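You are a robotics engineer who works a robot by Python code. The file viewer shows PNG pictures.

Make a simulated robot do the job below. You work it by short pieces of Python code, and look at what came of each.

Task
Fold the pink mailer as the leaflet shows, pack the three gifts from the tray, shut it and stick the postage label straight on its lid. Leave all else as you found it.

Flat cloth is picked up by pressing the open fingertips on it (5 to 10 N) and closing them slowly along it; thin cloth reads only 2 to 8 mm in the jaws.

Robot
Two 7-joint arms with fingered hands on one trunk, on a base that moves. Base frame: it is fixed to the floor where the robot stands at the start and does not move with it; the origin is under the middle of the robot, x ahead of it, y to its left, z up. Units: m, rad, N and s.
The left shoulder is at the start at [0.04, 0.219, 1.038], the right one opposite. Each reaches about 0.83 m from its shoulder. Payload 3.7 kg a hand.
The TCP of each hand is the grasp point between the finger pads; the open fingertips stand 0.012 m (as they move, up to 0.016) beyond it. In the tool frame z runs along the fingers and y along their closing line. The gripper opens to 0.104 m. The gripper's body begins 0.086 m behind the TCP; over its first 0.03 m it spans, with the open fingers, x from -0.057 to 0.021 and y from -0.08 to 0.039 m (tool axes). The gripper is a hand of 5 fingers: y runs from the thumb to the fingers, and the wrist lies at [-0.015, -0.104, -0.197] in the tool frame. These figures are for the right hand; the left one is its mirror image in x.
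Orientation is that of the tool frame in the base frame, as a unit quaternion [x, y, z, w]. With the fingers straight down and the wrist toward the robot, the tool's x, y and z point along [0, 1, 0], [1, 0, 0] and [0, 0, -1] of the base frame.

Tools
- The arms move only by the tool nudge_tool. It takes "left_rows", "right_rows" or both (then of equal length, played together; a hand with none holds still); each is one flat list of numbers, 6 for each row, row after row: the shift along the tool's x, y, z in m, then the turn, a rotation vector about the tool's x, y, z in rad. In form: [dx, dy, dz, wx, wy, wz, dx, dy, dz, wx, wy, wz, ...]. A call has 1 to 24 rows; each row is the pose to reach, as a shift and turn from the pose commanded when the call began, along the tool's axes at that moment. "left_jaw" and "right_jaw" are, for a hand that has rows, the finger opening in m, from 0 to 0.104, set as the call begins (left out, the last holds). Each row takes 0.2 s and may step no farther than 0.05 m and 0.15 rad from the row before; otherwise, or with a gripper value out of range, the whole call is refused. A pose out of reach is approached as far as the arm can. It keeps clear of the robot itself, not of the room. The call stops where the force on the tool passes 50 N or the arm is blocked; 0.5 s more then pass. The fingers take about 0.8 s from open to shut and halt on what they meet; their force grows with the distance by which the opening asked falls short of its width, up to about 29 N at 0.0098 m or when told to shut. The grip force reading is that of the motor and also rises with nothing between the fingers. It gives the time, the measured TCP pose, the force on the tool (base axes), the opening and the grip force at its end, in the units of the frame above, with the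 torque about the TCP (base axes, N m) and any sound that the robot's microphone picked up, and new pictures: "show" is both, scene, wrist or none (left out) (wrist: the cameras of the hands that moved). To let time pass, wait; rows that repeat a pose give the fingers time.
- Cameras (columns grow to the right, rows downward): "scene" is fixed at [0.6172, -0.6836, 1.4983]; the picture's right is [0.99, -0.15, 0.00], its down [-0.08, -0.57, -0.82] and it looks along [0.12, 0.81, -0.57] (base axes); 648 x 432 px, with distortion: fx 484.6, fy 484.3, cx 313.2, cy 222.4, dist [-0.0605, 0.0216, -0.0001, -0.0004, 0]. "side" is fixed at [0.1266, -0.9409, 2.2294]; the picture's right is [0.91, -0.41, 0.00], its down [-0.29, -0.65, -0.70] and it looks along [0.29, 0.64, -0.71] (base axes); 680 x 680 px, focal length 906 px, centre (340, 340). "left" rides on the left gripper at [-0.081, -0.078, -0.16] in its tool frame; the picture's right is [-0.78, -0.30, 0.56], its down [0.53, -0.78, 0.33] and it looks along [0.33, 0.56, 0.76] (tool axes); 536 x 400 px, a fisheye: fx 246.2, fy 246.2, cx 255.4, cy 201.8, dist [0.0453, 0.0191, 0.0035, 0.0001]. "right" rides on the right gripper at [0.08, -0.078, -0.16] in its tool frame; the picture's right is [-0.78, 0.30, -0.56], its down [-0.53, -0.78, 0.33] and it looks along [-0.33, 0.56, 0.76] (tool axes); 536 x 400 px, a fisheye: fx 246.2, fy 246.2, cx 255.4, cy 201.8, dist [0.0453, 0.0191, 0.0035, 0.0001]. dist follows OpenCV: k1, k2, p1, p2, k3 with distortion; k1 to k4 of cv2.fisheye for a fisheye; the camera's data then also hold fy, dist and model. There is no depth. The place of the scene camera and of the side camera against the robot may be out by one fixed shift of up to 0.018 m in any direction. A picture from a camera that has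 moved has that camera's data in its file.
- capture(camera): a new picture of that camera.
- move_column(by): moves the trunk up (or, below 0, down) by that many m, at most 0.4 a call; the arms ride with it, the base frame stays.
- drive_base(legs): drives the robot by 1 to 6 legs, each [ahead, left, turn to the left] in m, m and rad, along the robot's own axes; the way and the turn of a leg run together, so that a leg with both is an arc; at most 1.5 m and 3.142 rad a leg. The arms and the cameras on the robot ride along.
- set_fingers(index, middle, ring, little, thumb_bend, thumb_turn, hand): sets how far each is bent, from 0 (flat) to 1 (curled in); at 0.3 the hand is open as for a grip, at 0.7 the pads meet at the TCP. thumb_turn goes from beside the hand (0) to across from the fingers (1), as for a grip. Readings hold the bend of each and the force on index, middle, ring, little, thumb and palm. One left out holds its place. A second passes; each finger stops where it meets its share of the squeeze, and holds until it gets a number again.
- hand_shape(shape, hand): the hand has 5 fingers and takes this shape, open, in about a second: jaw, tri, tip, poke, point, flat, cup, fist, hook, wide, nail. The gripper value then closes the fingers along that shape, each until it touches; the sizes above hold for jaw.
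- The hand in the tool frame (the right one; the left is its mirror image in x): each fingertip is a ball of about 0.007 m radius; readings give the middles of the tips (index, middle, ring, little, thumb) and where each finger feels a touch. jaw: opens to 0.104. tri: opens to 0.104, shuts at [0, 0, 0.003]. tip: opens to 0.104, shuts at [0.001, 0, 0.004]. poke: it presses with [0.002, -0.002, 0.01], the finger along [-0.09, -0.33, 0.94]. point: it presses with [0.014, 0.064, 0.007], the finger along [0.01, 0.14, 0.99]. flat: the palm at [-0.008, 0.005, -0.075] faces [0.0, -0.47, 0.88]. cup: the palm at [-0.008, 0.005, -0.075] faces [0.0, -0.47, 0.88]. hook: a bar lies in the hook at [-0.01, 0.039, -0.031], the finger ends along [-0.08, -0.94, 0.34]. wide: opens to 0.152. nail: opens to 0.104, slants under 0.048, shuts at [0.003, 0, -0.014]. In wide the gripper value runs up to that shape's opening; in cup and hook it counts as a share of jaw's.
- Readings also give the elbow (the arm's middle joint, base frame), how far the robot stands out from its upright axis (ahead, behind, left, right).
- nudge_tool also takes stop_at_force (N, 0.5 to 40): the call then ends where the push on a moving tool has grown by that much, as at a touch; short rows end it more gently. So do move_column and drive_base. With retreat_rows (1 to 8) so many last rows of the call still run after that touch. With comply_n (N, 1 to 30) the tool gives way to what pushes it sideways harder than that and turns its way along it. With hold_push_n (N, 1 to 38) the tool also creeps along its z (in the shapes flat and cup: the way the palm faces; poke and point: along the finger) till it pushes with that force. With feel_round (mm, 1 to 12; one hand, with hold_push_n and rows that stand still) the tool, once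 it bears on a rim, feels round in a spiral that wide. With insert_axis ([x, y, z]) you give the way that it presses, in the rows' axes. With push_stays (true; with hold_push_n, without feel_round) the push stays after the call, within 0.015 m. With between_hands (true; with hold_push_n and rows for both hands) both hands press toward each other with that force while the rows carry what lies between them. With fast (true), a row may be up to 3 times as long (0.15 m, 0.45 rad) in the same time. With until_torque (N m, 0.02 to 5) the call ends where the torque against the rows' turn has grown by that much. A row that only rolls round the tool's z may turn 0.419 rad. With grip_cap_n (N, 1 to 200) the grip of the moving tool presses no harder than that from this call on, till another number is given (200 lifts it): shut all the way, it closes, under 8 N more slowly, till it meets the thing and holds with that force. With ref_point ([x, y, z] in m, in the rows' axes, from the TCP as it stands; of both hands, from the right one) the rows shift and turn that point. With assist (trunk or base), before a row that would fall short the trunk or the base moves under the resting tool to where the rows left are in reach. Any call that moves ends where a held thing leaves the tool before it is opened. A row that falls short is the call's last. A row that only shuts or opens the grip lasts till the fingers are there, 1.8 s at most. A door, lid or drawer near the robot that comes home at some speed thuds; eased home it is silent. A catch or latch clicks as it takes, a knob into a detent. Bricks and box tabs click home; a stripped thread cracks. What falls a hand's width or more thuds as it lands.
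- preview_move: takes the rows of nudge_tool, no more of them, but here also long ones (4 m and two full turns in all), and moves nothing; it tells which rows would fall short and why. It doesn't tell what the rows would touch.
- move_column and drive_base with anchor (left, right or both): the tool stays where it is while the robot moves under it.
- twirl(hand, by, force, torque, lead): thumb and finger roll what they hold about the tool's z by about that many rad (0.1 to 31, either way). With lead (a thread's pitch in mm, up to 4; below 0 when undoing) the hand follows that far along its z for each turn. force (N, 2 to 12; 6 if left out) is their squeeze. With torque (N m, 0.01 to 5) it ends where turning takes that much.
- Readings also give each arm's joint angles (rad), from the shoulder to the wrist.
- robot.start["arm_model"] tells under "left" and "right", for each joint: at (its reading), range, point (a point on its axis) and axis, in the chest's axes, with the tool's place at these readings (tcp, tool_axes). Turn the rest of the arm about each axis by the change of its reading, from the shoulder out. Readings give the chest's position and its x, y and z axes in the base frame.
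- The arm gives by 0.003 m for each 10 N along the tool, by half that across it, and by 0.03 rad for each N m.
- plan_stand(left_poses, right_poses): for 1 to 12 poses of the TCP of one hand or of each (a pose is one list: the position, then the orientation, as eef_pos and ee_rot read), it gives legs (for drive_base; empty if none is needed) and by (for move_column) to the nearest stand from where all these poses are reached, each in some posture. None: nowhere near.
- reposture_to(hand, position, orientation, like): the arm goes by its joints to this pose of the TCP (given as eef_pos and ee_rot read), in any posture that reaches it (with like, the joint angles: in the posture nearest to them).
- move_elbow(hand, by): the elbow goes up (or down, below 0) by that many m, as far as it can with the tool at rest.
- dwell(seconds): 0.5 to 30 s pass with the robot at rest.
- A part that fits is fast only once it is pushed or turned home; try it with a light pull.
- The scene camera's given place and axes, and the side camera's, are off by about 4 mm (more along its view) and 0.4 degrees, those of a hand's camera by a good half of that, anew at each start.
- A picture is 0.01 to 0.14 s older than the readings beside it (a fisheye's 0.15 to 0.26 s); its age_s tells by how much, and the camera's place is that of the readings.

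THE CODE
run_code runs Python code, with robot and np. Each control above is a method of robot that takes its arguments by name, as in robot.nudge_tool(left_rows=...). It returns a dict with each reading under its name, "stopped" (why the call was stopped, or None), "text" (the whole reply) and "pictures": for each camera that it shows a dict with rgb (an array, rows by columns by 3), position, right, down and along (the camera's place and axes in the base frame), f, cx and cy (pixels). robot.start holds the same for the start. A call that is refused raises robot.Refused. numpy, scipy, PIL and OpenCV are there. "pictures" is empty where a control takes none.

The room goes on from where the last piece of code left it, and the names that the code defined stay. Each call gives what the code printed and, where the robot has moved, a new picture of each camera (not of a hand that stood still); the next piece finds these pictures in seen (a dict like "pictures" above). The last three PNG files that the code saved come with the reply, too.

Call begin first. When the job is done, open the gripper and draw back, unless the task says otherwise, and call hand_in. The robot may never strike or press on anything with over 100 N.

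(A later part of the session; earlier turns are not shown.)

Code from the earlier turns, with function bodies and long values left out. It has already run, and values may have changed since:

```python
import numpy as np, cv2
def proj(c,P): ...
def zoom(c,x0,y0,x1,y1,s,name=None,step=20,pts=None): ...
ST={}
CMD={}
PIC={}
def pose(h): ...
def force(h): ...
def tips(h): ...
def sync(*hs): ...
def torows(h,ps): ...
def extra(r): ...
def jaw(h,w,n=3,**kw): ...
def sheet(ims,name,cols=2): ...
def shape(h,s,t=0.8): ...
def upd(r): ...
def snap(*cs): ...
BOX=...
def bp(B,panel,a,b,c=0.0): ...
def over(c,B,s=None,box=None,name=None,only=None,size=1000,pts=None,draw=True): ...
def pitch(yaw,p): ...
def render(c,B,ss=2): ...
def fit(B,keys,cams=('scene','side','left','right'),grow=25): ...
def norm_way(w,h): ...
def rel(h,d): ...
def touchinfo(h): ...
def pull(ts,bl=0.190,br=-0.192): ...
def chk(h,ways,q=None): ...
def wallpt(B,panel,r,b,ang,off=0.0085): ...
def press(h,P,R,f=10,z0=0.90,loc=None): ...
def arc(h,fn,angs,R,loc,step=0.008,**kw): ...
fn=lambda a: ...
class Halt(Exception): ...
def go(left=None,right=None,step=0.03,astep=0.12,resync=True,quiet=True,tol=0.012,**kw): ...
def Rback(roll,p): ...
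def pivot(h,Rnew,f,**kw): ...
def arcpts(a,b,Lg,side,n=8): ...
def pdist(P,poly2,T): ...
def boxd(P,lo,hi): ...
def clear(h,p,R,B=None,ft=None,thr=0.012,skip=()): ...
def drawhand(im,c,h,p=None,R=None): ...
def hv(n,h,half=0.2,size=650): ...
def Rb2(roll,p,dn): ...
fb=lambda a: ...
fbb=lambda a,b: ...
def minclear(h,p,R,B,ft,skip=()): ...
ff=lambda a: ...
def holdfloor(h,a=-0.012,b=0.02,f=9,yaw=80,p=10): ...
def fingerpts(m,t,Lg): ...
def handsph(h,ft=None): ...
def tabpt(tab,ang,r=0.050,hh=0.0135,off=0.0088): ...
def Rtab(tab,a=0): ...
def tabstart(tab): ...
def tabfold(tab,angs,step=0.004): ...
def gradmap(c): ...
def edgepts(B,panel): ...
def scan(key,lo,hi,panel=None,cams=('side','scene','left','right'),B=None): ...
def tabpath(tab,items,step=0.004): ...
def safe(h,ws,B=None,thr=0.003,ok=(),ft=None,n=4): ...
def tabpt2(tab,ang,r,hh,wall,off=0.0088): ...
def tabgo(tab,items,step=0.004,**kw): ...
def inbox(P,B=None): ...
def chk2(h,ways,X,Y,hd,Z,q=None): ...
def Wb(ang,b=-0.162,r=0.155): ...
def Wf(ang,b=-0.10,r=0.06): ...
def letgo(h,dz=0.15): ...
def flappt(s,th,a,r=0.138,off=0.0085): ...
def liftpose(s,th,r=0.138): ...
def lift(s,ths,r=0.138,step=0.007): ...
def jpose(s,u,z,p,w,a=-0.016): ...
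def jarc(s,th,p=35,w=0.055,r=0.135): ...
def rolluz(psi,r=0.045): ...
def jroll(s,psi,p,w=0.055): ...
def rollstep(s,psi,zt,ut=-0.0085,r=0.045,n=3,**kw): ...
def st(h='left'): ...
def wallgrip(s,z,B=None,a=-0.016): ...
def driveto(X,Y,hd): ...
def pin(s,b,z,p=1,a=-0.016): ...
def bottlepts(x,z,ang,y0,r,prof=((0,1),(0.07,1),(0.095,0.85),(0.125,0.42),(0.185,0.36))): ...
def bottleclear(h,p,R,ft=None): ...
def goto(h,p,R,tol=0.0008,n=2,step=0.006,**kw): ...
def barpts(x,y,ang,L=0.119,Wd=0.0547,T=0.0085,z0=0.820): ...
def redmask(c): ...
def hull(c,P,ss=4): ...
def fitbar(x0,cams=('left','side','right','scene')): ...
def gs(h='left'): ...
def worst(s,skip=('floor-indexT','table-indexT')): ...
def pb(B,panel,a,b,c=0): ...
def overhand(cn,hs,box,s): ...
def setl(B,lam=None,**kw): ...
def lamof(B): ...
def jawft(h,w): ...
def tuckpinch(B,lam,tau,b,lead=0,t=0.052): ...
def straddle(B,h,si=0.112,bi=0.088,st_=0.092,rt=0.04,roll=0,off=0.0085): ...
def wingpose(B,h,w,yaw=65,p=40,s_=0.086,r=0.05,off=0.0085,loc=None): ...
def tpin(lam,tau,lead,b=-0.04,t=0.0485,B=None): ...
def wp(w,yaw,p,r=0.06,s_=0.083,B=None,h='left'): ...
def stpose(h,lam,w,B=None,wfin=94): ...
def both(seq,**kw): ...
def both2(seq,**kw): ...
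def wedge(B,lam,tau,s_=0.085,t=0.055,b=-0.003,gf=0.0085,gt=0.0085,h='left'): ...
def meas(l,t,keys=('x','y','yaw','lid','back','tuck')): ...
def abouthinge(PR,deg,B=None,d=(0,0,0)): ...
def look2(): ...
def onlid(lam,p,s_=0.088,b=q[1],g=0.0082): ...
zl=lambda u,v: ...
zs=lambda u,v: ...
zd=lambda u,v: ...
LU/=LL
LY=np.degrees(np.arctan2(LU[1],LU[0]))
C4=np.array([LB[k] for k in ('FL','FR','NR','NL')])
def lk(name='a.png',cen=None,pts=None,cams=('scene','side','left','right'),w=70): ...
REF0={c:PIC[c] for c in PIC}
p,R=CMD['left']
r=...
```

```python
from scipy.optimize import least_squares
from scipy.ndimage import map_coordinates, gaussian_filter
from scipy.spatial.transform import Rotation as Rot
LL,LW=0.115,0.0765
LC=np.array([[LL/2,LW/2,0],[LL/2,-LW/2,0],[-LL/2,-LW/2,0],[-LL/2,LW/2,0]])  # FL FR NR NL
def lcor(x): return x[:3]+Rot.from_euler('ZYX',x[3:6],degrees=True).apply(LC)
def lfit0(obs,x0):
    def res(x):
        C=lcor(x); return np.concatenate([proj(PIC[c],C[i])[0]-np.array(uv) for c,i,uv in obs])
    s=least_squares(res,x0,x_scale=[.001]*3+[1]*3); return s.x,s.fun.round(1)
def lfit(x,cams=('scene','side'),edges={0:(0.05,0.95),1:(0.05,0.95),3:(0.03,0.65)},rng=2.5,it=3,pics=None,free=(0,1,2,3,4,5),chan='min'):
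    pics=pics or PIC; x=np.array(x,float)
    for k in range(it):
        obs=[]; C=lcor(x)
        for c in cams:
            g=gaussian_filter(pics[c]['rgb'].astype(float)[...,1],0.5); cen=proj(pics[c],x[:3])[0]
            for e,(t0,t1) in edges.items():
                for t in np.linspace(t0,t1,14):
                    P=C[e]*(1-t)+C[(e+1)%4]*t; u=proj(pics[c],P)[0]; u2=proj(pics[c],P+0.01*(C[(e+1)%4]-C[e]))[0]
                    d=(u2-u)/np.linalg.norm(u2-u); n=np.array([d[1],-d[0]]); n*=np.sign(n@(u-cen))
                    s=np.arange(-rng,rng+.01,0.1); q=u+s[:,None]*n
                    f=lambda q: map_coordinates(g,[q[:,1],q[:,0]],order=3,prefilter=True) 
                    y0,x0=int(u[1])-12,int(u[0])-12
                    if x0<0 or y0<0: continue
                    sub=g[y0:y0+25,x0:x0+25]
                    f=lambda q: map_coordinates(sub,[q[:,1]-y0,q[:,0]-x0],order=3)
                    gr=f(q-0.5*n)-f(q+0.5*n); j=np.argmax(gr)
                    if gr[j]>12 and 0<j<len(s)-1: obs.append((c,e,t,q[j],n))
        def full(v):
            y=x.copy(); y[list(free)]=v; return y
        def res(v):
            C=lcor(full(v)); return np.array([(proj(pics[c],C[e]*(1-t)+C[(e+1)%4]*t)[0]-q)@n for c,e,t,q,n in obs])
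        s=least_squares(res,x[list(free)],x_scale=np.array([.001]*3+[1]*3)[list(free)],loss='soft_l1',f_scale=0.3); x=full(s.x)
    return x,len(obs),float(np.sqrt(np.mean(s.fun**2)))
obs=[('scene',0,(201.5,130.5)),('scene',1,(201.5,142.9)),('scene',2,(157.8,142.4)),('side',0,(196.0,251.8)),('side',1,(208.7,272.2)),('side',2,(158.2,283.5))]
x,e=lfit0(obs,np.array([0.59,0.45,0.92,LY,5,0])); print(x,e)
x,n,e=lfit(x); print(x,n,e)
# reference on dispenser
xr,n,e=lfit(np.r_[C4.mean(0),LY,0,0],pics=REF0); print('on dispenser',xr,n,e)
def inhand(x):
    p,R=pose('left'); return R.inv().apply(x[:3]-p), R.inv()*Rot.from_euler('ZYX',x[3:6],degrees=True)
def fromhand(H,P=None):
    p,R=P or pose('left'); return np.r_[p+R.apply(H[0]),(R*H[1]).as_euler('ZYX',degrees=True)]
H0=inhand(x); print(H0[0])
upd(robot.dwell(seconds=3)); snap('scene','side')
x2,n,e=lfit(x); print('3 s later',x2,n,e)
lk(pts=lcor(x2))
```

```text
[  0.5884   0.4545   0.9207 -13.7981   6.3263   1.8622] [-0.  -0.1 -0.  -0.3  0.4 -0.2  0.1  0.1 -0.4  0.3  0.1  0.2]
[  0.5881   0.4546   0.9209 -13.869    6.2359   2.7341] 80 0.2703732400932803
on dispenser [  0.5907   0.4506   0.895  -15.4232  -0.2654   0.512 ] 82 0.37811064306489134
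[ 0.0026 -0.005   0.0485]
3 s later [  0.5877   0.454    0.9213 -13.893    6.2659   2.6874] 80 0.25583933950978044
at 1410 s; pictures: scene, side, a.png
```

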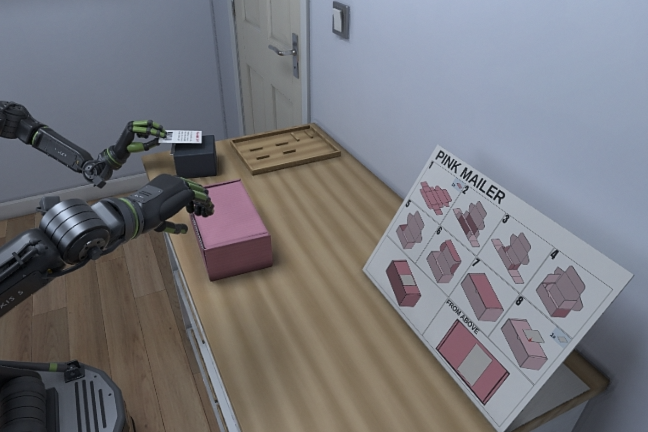

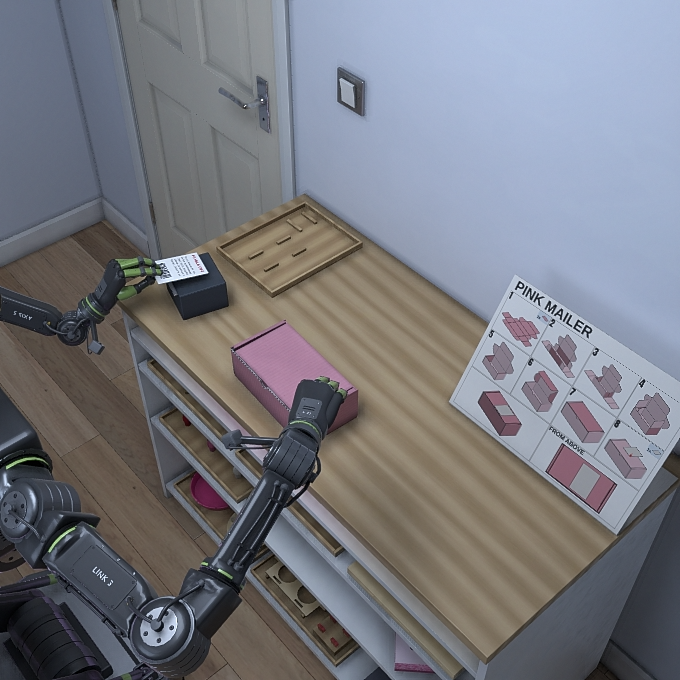

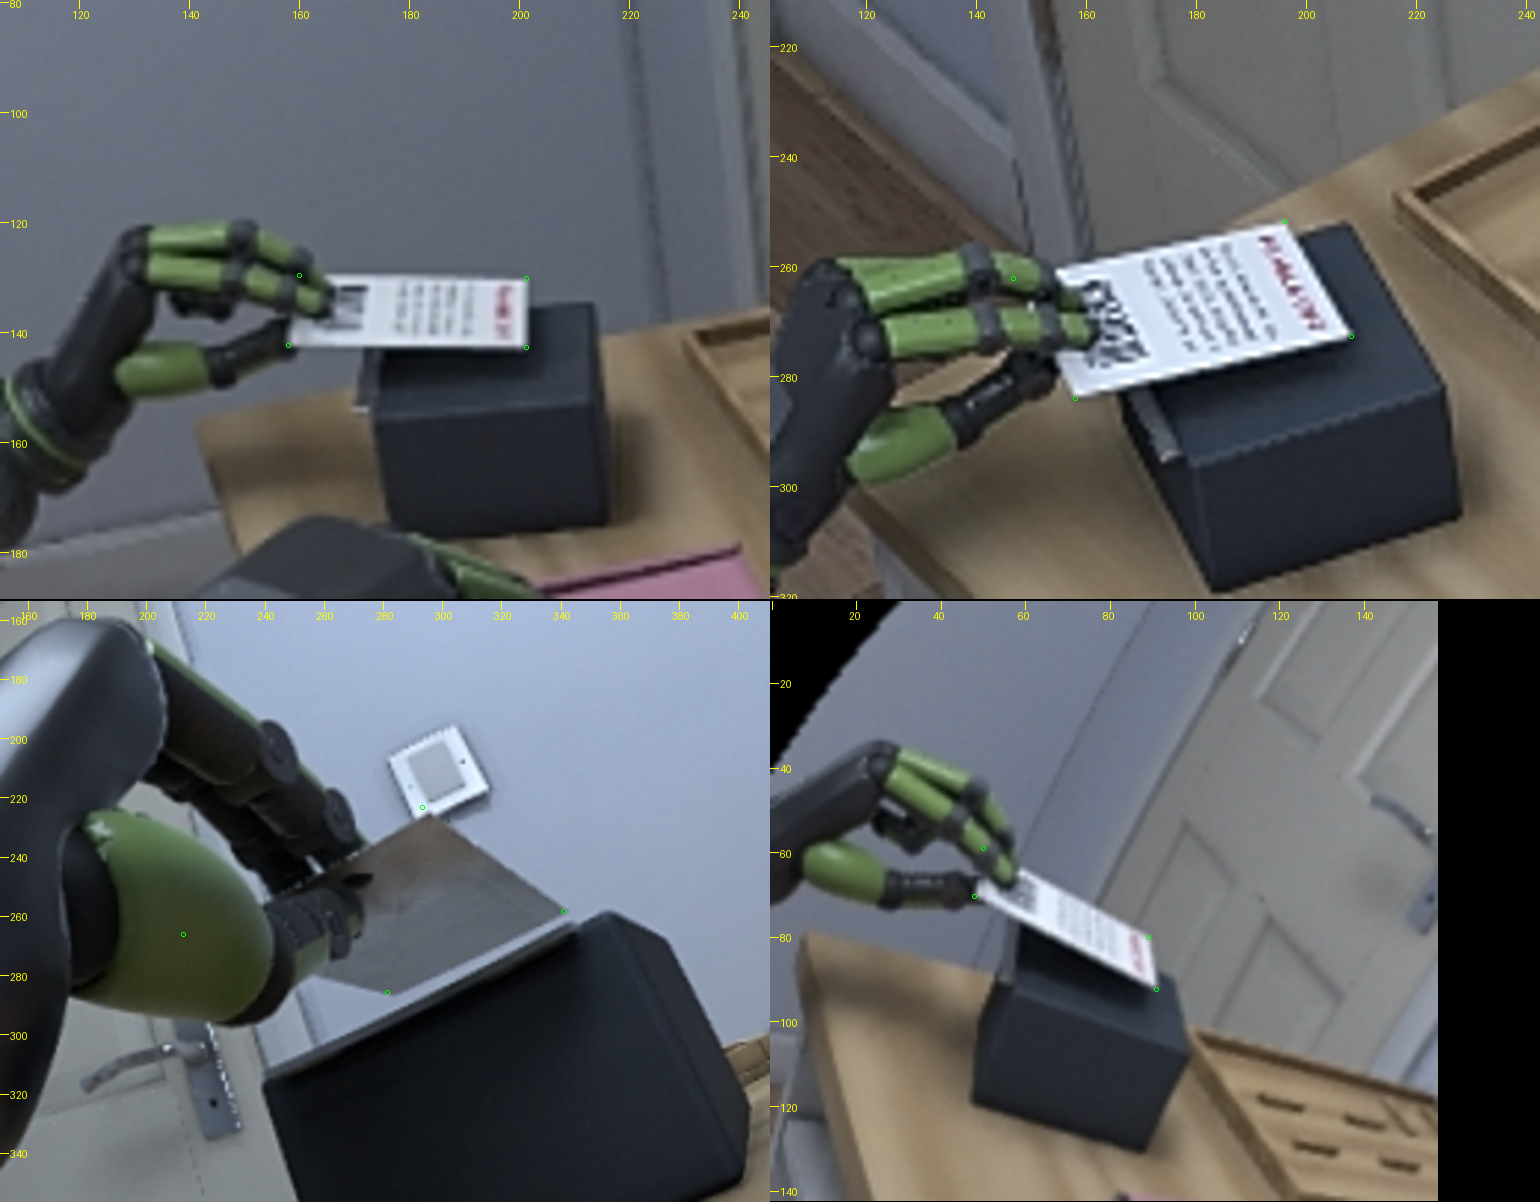

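```python
acc={c:[] for c in ('scene','side')}
for k in range(4):
    snap('scene','side')
    for c in acc: acc[c].append(PIC[c]['rgb'].astype(float))
AV={c:np.mean(acc[c],0).astype(np.uint8) for c in acc}
a=zoom(AV['scene'],360,140,640,432,5,step=0); a.save('a.png')
b=zoom(AV['side'],445,270,680,535,5.5,step=0); b.save('b.png')
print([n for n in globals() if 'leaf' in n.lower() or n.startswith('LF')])
import os; print([f for f in os.listdir('.') if f.endswith('.png')])
```

```text
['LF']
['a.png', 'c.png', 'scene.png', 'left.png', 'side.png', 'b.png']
at 1410 s; pictures: a.png, b.png
```

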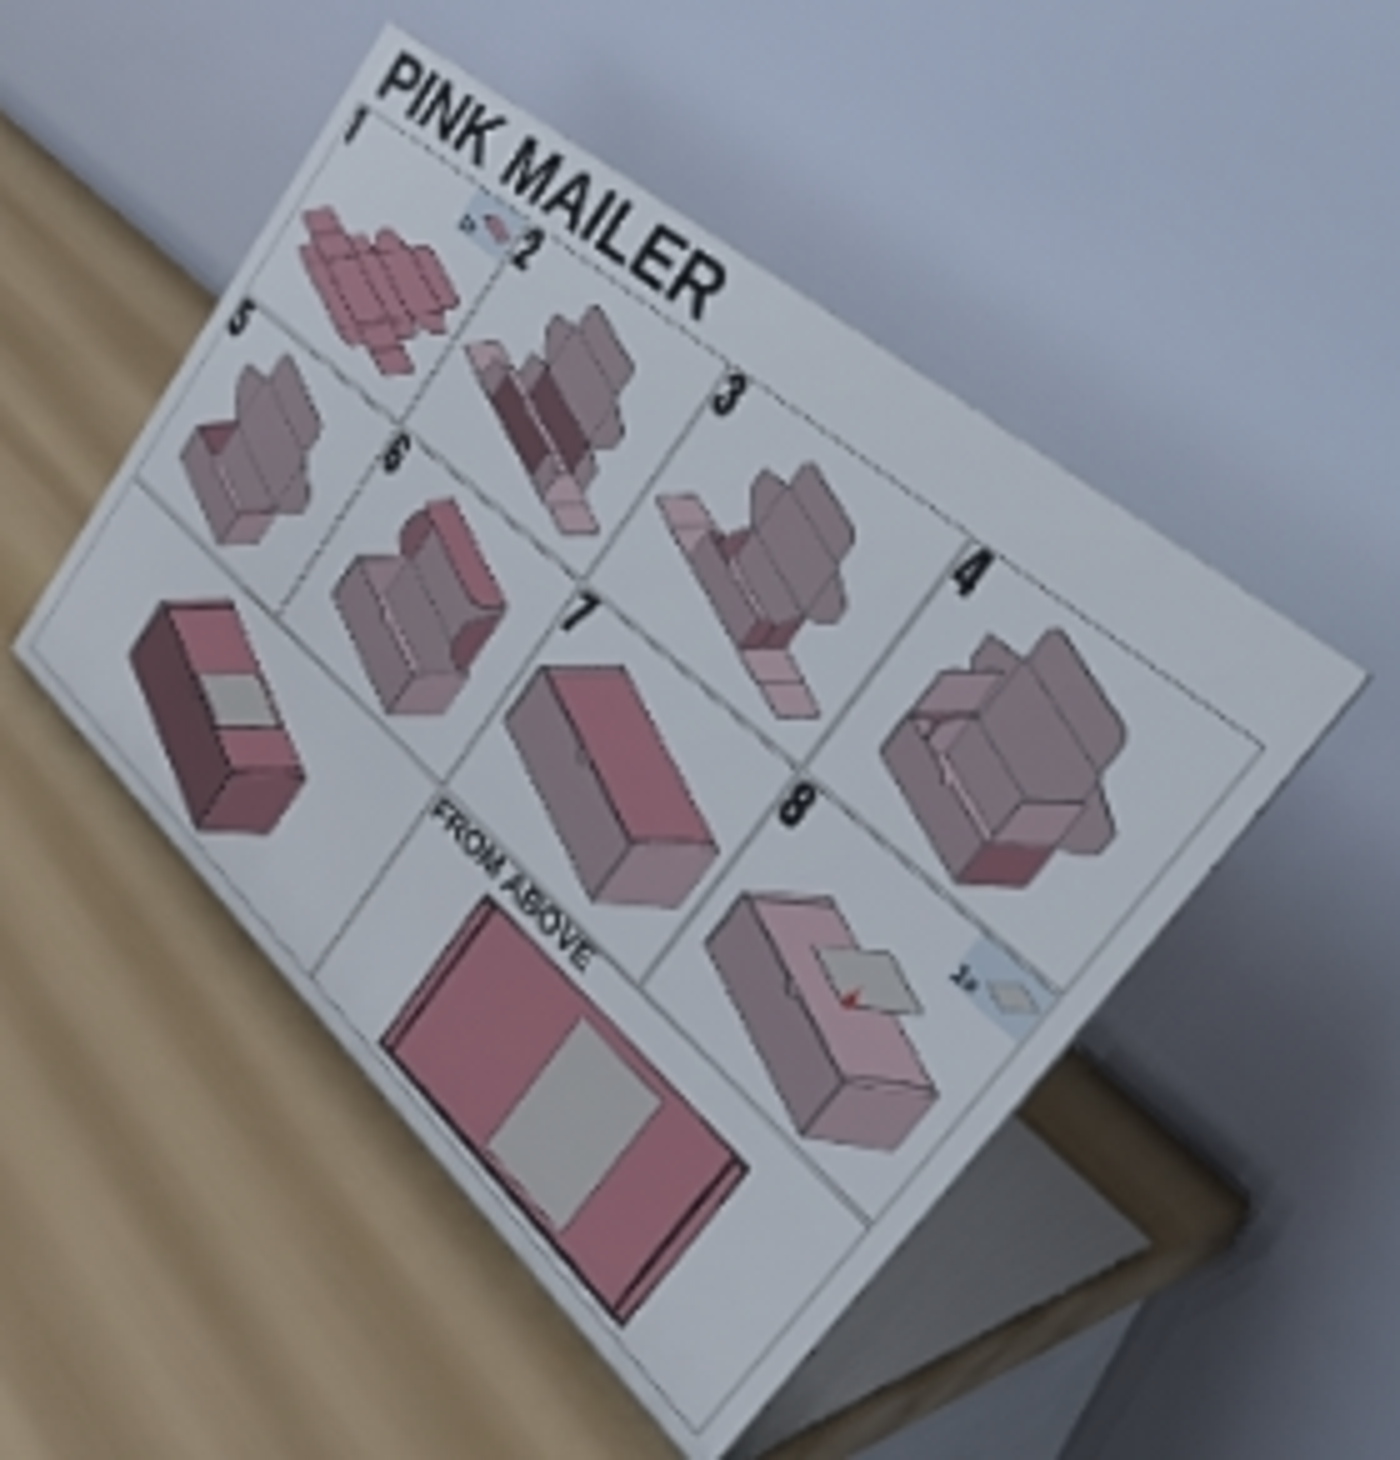

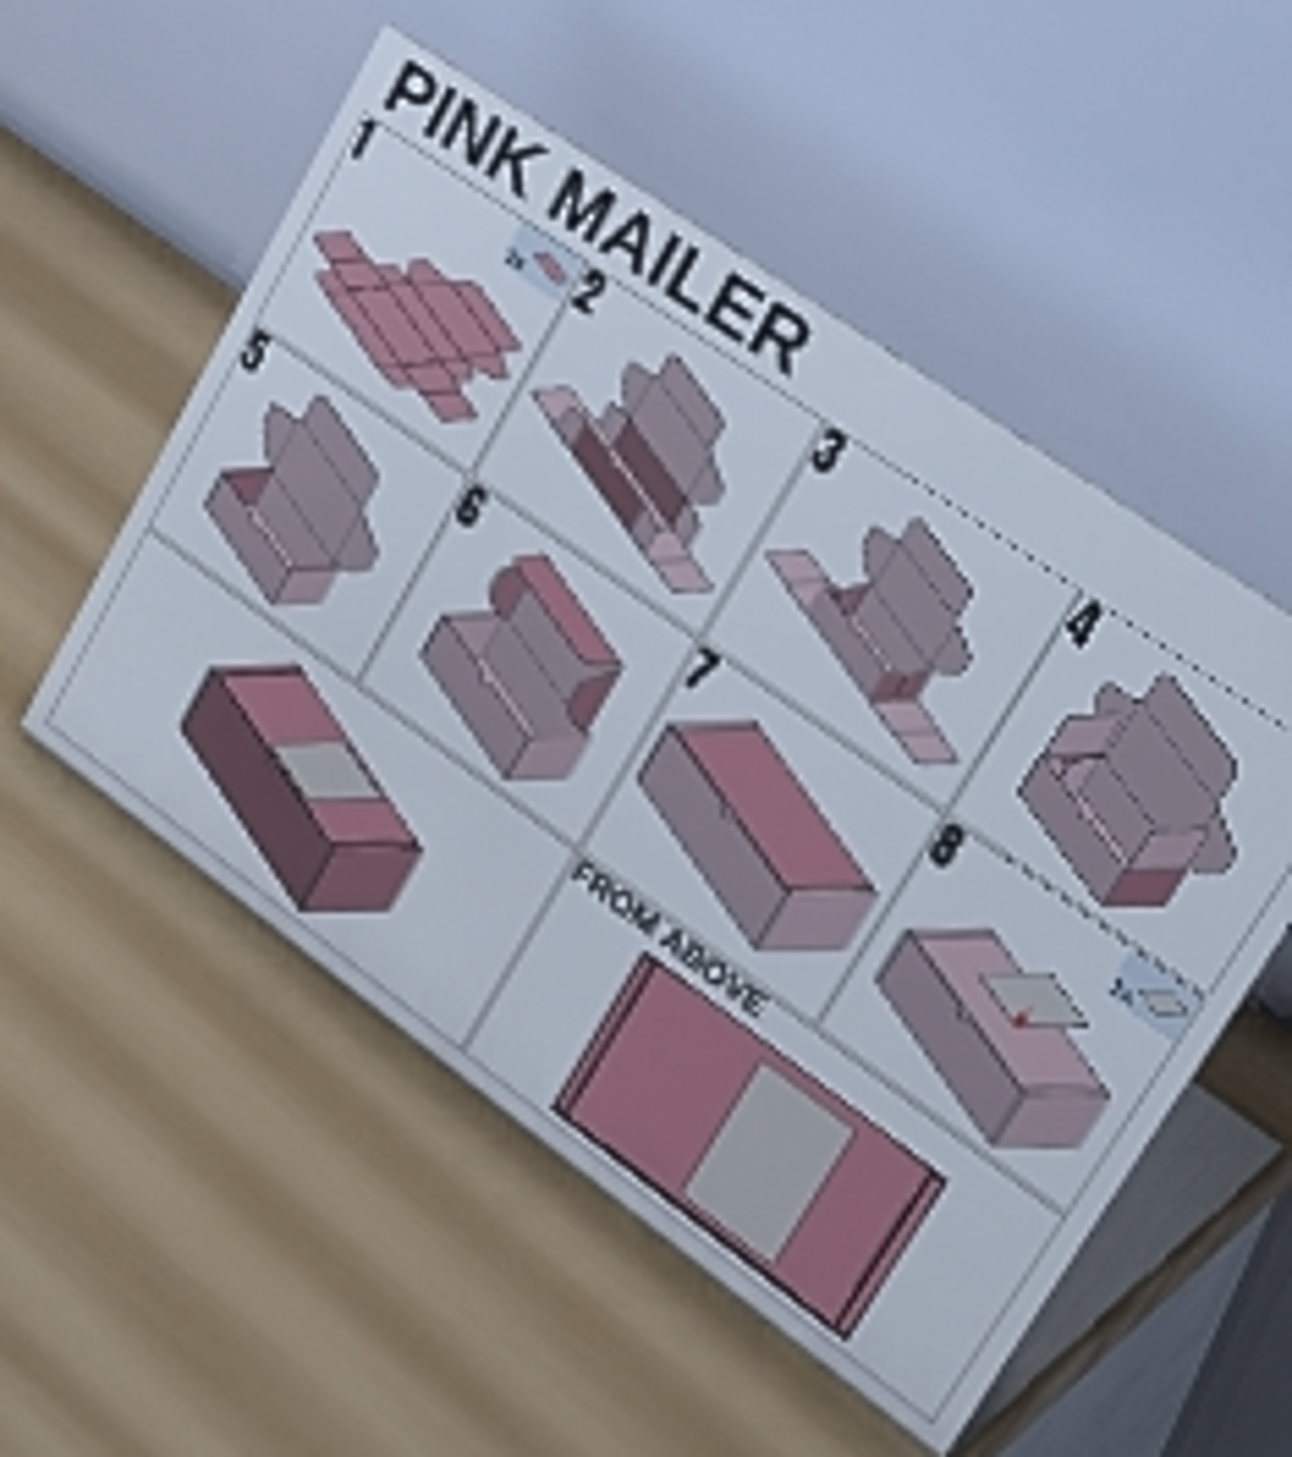

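```python
Rp=pitch(55,35)
W=[(np.array([0.54,-0.24,1.05]),Rp)]
print(chk('right',W))
print(chk('right',W+[(np.array([0.60,-0.22,0.99]),Rp),(np.array([0.647,0.04,0.96]),Rp),(np.array([0.647,0.04,0.912]),Rp)]))
```

```text
right err 0.0001 q [ 1.97  1.17 -1.83  0.91  2.81 -1.31 -1.29] elbow [ 0.17 -0.31  1.1 ] wrist [ 0.44 -0.41  1.15]
None
right err 0.0001 q [ 1.97  1.17 -1.83  0.91  2.81 -1.31 -1.29] elbow [ 0.17 -0.31  1.1 ] wrist [ 0.44 -0.41  1.15]
right err 0.0001 q [ 1.68  0.97 -1.63  0.65  2.81 -1.32 -1.41] elbow [ 0.23 -0.28  1.07] wrist [ 0.5  -0.39  1.09]
right err 0.0001 q [ 1.68  0.78 -1.72  1.22  2.71 -0.58 -1.14] elbow [ 0.27 -0.24  1.07] wrist [ 0.55 -0.13  1.06]
right err 0.0000 q [ 1.56  0.78 -1.68  1.21  2.74 -0.55 -1.25] elbow [ 0.27 -0.24  1.04] wrist [ 0.55 -0.13  1.01]
None
at 1410 s; pictures: none, as the robot has not moved
```

```python
go(right=safe('right',W,BOX),step=0.025)
shape('right','poke')
print(ST['right_fingertips'], ST['right_opening'])
Rp=pitch(60,32)
W2=[(np.array([0.60,-0.20,0.99]),Rp)]
go(right=W2,step=0.025)
print(pose('right')[0], ST['right_joint angles'])
snap('scene','side'); x2,n,e=lfit(x2); print(x2,n,e)
B2=dict(BOX); print(fit(B2,['x','y','yaw'],('scene','side'))); print(B2)
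```

```text
[[0.0019, -0.0003, 0.0026], [-0.0089, -0.0041, -0.0461], [-0.0256, -0.0076, -0.0556], [-0.0374, -0.0097, -0.0618], [0.0072, -0.0035, -0.0407]] 0.0
[ 0.5988 -0.2     0.9912] [1.66, 0.897, -1.501, 0.574, 2.665, -1.431, -1.388]
[  0.5878   0.4536   0.9192 -14.3256   9.2344   3.2393] 79 0.10689330002609541
Traceback (most recent call last):
  File "code22", line 24, in fit
    pk,kn=masks(c); near=cv2.dilate((render(c,B)>0).astype(np.uint8),np.ones((2*grow+1,2*grow+1),np.uint8)); ms.append((pk,kn*near))
                                     ~~~~~~^^^^^
  File "code22", line 16, in render
    for k,v in polys(B).items():
               ~~~~~^^^
  File "code18", line 27, in polys
    T=frames(B); return {k:(np.c_[np.array(v),np.zeros(len(v)),np.ones(len(v))]@T[k].T)[:,:3] for k,v in POLY.items()}
  File "code18", line 11, in frames
    T['front']=M@hinge([-W2,0,0],[0,1,0],B['front']); T['back']=M@hinge([W2,0,0],[0,-1,0],B['back'])
                        ^^^
TypeError: bad operand type for unary -: 'list'
at 1415 s; pictures: scene, right, side
```

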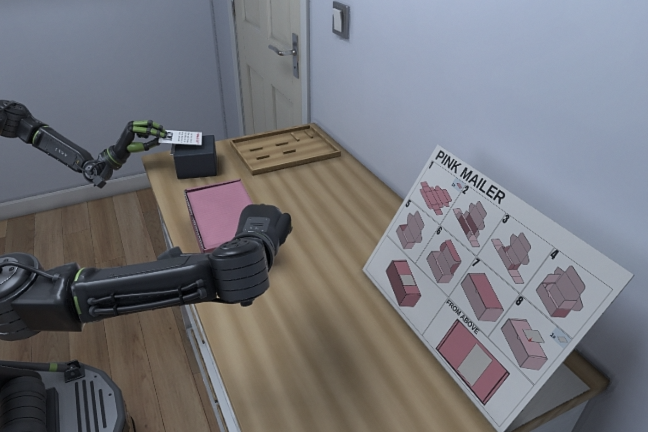

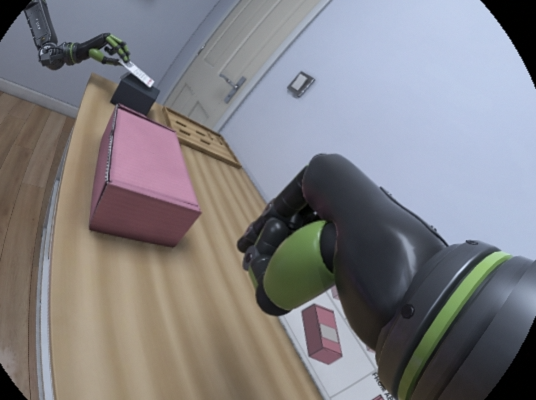

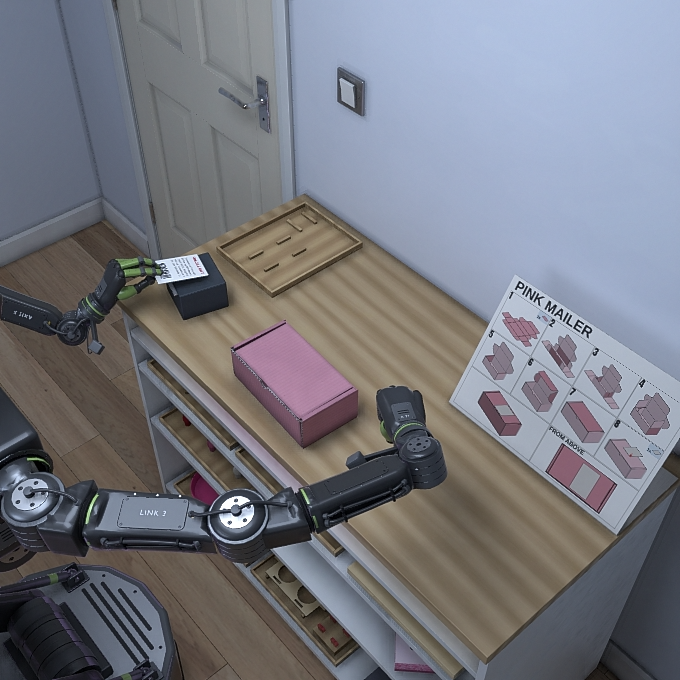

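```python
W2=0.0675
import types,dis
mine={'W','LL','LW','LC','C4','x','e','n','a','b','acc','obs','Rp','B2','H0','p','R','r','u','ims','c','f','k','x2','xr','AV','os','lk','lcor','lfit','inhand','fromhand'}
def gl(co):
    s={i.argval for i in dis.get_instructions(co) if i.opname=='LOAD_GLOBAL'}
    for c_ in co.co_consts:
        if isinstance(c_,types.CodeType): s|=gl(c_)
    return s
for nm,fn in list(globals().items()):
    if isinstance(fn,types.FunctionType) and fn.__code__.co_filename.startswith('code'):
        s=gl(fn.__code__)&mine
        if s: print(nm,s)
B2=dict(BOX); print(fit(B2,['x','y','yaw'],('side',))); print({k:B2[k] for k in ('x','y','yaw')},{k:BOX[k] for k in ('x','y','yaw')})
snap('right')
sheet([over(PIC[c],BOX,only=('lid','front','oR','oL'),size=760) for c in ('side','scene','right')],'a.png')
```

```text
lcor {'LC'}
lfit0 {'lcor'}
lfit {'lcor'}
{'x': 0.6015, 'y': 0.0644, 'yaw': -3.5834} 345 -> 334
None
{'x': 0.601473453889367, 'y': 0.06435289086473482, 'yaw': -3.5834172417467043} {'x': 0.6009023993347556, 'y': 0.06363797712212395, 'yaw': -3.557361209204432}
at 1415 s; pictures: a.png
```

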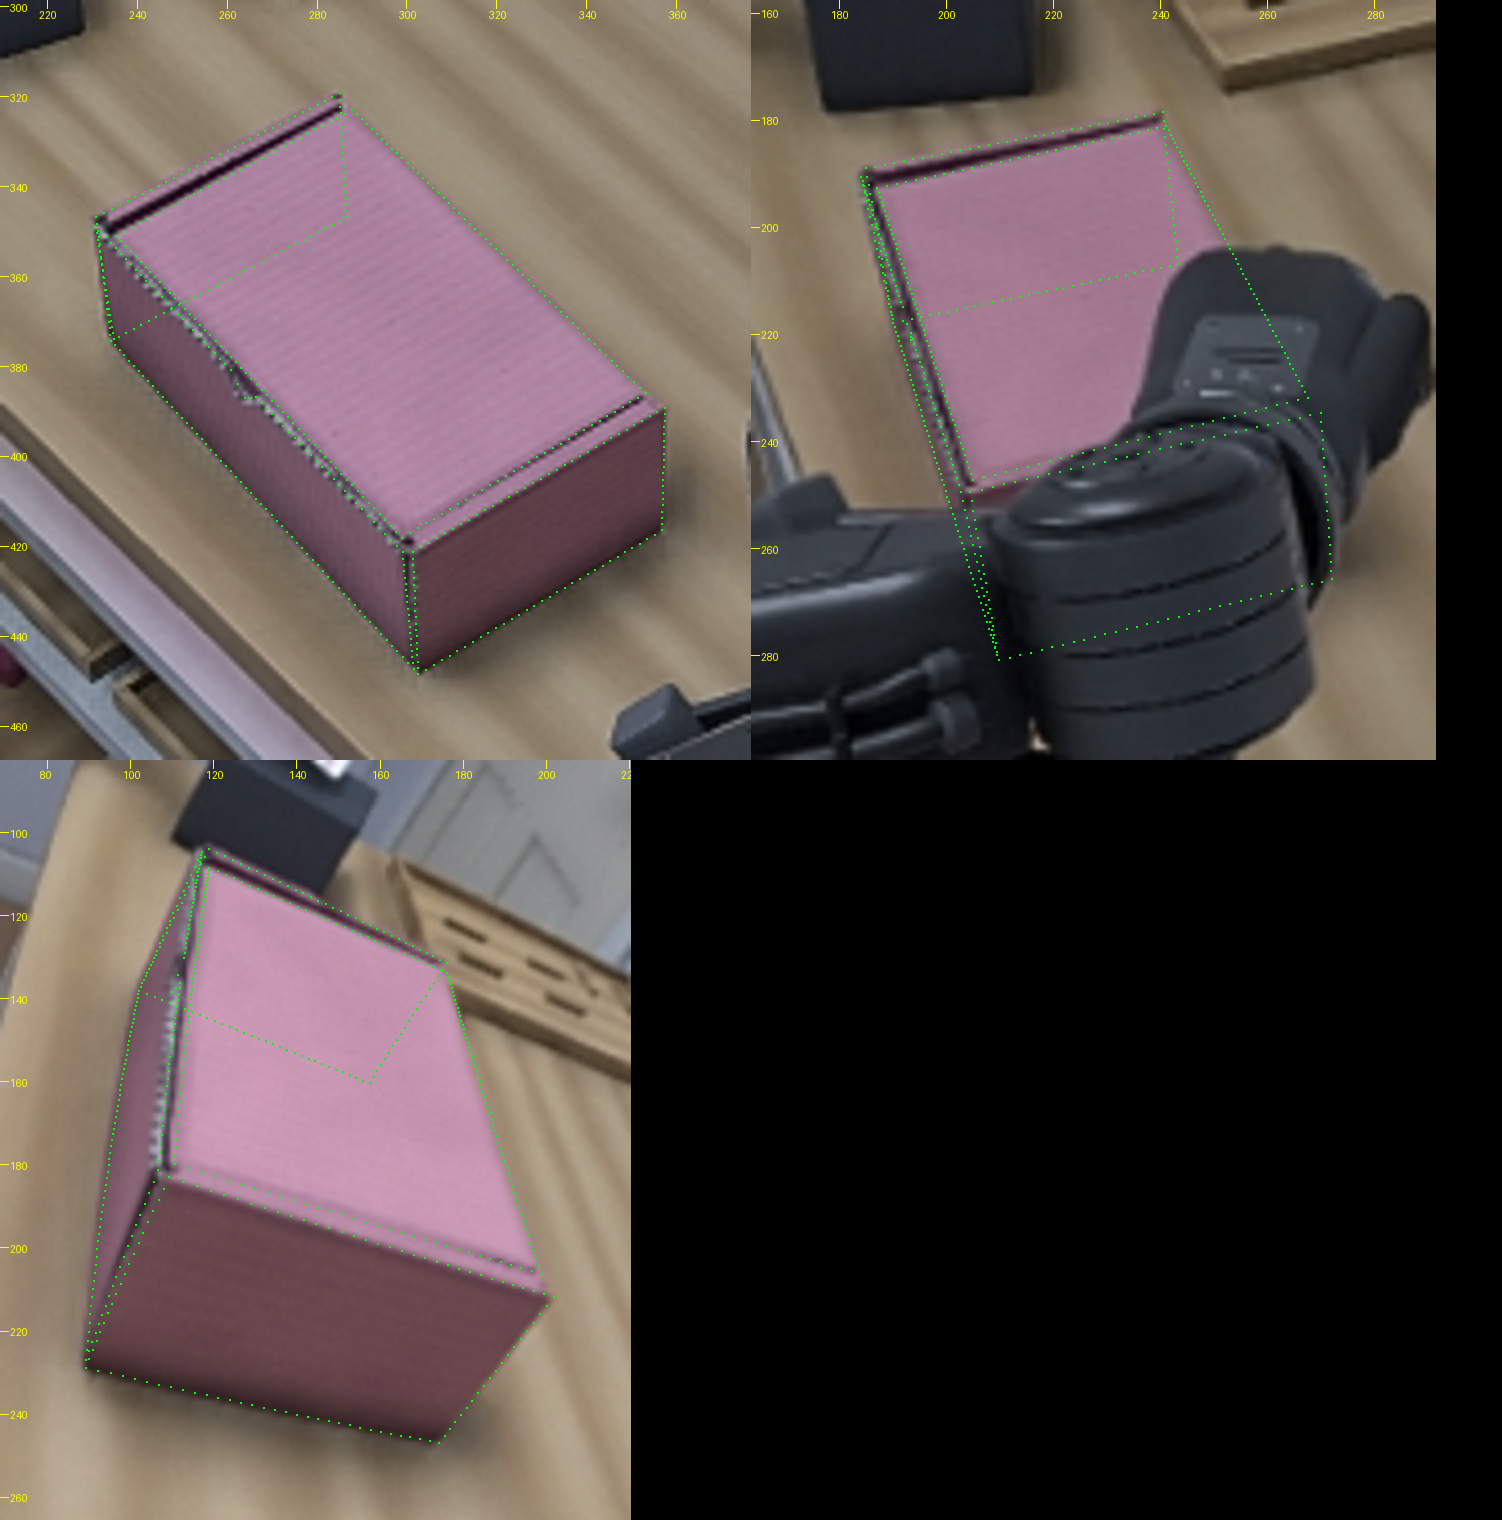

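```python
BOX.update(x=0.6012,y=0.0640,yaw=-3.57)
def lidz(a): return 0.9015+a*0.023
def lab_target(tilt,lift=0.0,afar=0.058,b=-0.020):
    Rl=Rot.from_euler('ZYX',[BOX['yaw'],tilt,0],degrees=True)
    far=bp(BOX,'floor',afar,b,lidz(afar)+lift-0.821)
    return far-Rl.apply([LL/2,0,0]),Rl
def hand_for(Hh,tgt):
    cen,Rl=tgt; Rh=Rl*Hh[1].inv(); return cen-Rh.apply(Hh[0]),Rh
HL=inhand(x2); print(HL[0],(pose('left')[1]*HL[1]).as_euler('ZYX',degrees=True))
Ph=hand_for(HL,lab_target(18,0.035)); print(Ph[0],(Ph[1]*pitch(0,90).inv()).as_euler('ZYX',degrees=True))
p0,R0=CMD['left']
WAY=[(np.array([p0[0]-0.005,p0[1],0.985]),R0),(np.array([Ph[0][0]-0.005,0.20,0.99]),Ph[1]),(np.array([Ph[0][0],Ph[0][1],0.985]),Ph[1]),Ph]
chk('left',WAY+[hand_for(HL,lab_target(18,0.0))])
print(robot.preview_move(left_rows=torows('left',WAY+[hand_for(HL,lab_target(18,0.0))]))['text'])
print(clear('left',*hand_for(HL,lab_target(18,0.0)),BOX))
```

```text
[ 0.0016 -0.0067  0.0486] [-14.3256   9.2344   3.2393]
[0.5569 0.0455 0.9717] [-3.5261 11.1645 -3.2695]
left err 0.0002 q [ 1.04  1.25 -1.51  1.96 -1.43 -1.06  2.59] elbow [0.13 0.7  0.99] wrist [0.35 0.53 0.89]
left err 0.0000 q [ 1.07  0.4  -1.45  1.93 -0.9  -1.44  1.61] elbow [0.3  0.51 0.91] wrist [0.34 0.22 0.93]
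left err 0.0000 q [ 1.09 -0.09 -1.48  1.47 -0.93 -1.47  1.6 ] elbow [0.31 0.36 0.91] wrist [0.34 0.07 0.92]
left err 0.0000 q [ 1.07 -0.09 -1.5   1.45 -0.95 -1.47  1.63] elbow [0.31 0.36 0.9 ] wrist [0.34 0.07 0.91]
left err 0.0001 q [ 1.03 -0.1  -1.54  1.39 -1.   -1.48  1.71] elbow [0.3  0.36 0.89] wrist [0.34 0.07 0.87]
every row is in reach
left fingertips at the last pose, as now bent (base frame): [[0.526, 0.195, 0.938], [0.522, 0.212, 0.938], [0.451, 0.211, 0.942], [0.442, 0.222, 0.942], [0.521, 0.201, 0.928]]
front-thumb 8, lid-thumb 12, tuck-thumb 12
at 1415 s; pictures: scene, side
```

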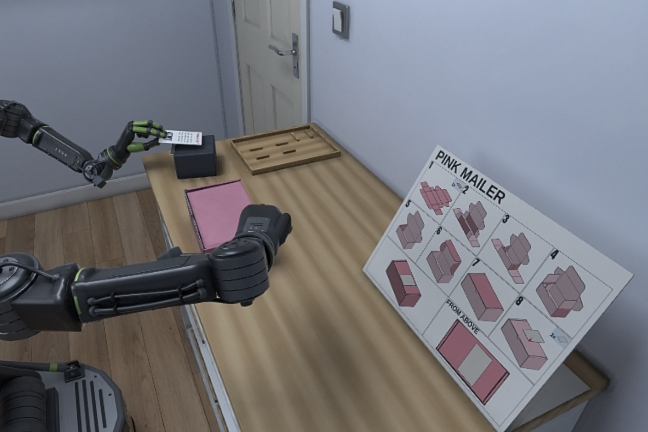

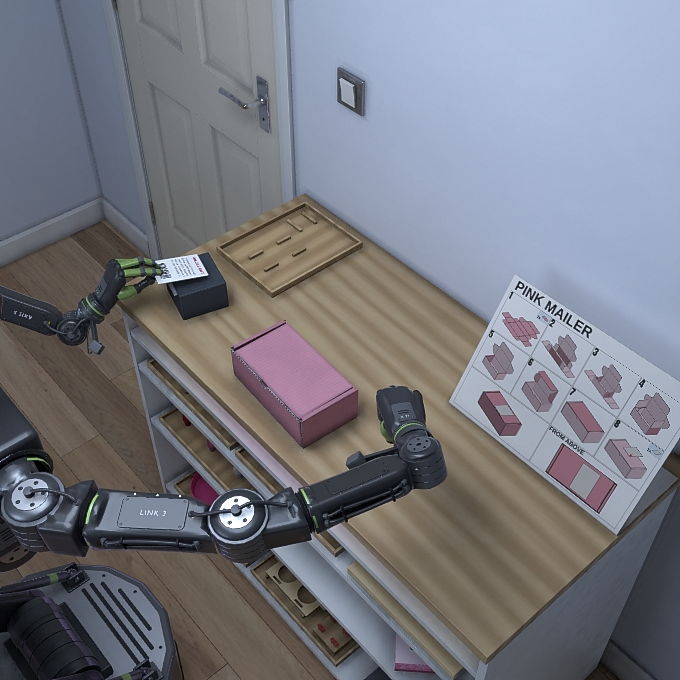

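```python
go(left=WAY[:1],right=[(np.array([0.60,-0.26,0.96]),Rp)],step=0.008,resync=False)
snap('scene','side'); xl,n_,e_=lfit(fromhand(HL),rng=3.5,it=4); print(xl,n_,e_, 'pred',fromhand(HL))
print(np.array(ST['left_fingertips']).round(4),ST['left_finger forces'])
lk(pts=lcor(xl))
```

```text
NOTE: right hand out of reach, approached as far as the arm can: row 5 (row 5: the arm is stretched; short by 0.006 m and 0.0 rad)
Traceback (most recent call last):
  File "code263", line 1, in <module>
    go(left=WAY[:1],right=[(np.array([0.60,-0.26,0.96]),Rp)],step=0.008,resync=False)
    ~~^^^^^^^^^^^^^^^^^^^^^^^^^^^^^^^^^^^^^^^^^^^^^^^^^^^^^^^^^^^^^^^^^^^^^^^^^^^^^^^
  File "code40", line 21, in go
    if np.linalg.norm(dp)>tol or da>0.12: sync(h); raise Halt('short %s %s %.2f'%(h,dp,da))
                                                   ^^^^^^^^^^^^^^^^^^^^^^^^^^^^^^^^^^^^^^^^
Halt: short left [ 0.0007 -0.0007 -0.0244] 0.00
at 1417 s; pictures: scene, right, left, side
```

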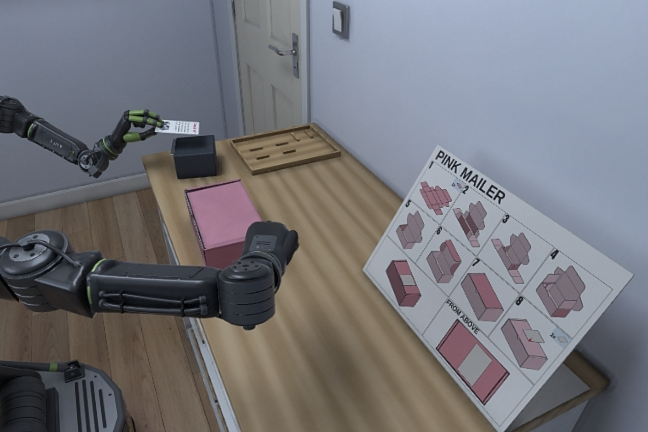

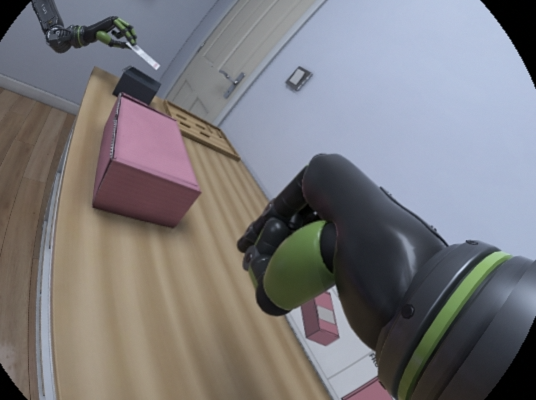

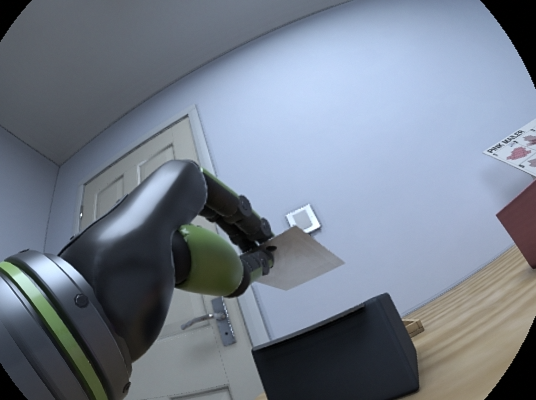

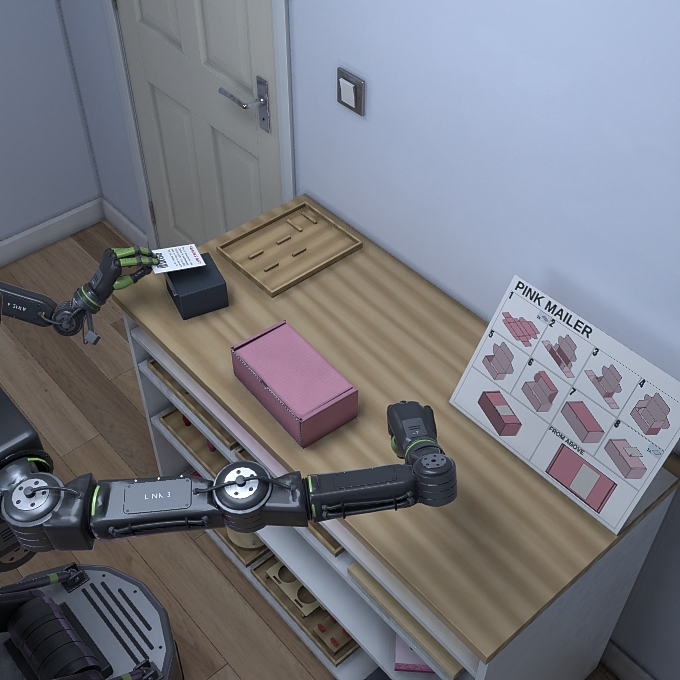

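```python
sync('left','right')
go(left=WAY[:1],right=[(pose('right')[0]+np.array([-0.022,0.006,0]),Rp)],step=0.008,resync=False)
snap('scene','side'); xl,n_,e_=lfit(fromhand(HL),rng=3.5,it=4); print(xl,n_,e_, 'pred',fromhand(HL))
print(np.array(ST['left_fingertips']).round(4),ST['left_finger forces'])
lk(pts=lcor(xl))
```

```text
[  0.584    0.4533   0.9753 -14.329    9.2924   3.1254] 81 0.39200696940106317 pred [  0.5861   0.4522   0.9755 -14.0958   9.2345   3.2442]
[[-0.0083  0.0036  0.004 ]
 [ 0.009   0.0049  0.0043]
 [ 0.0254 -0.0037 -0.0642]
 [ 0.0375 -0.0047 -0.0715]
 [ 0.0009 -0.0063  0.0022]] [5.2, 5.1, 0.1, 0.1, 10.3, 0.1]
at 1419 s; pictures: scene, right, left, side, a.png
```

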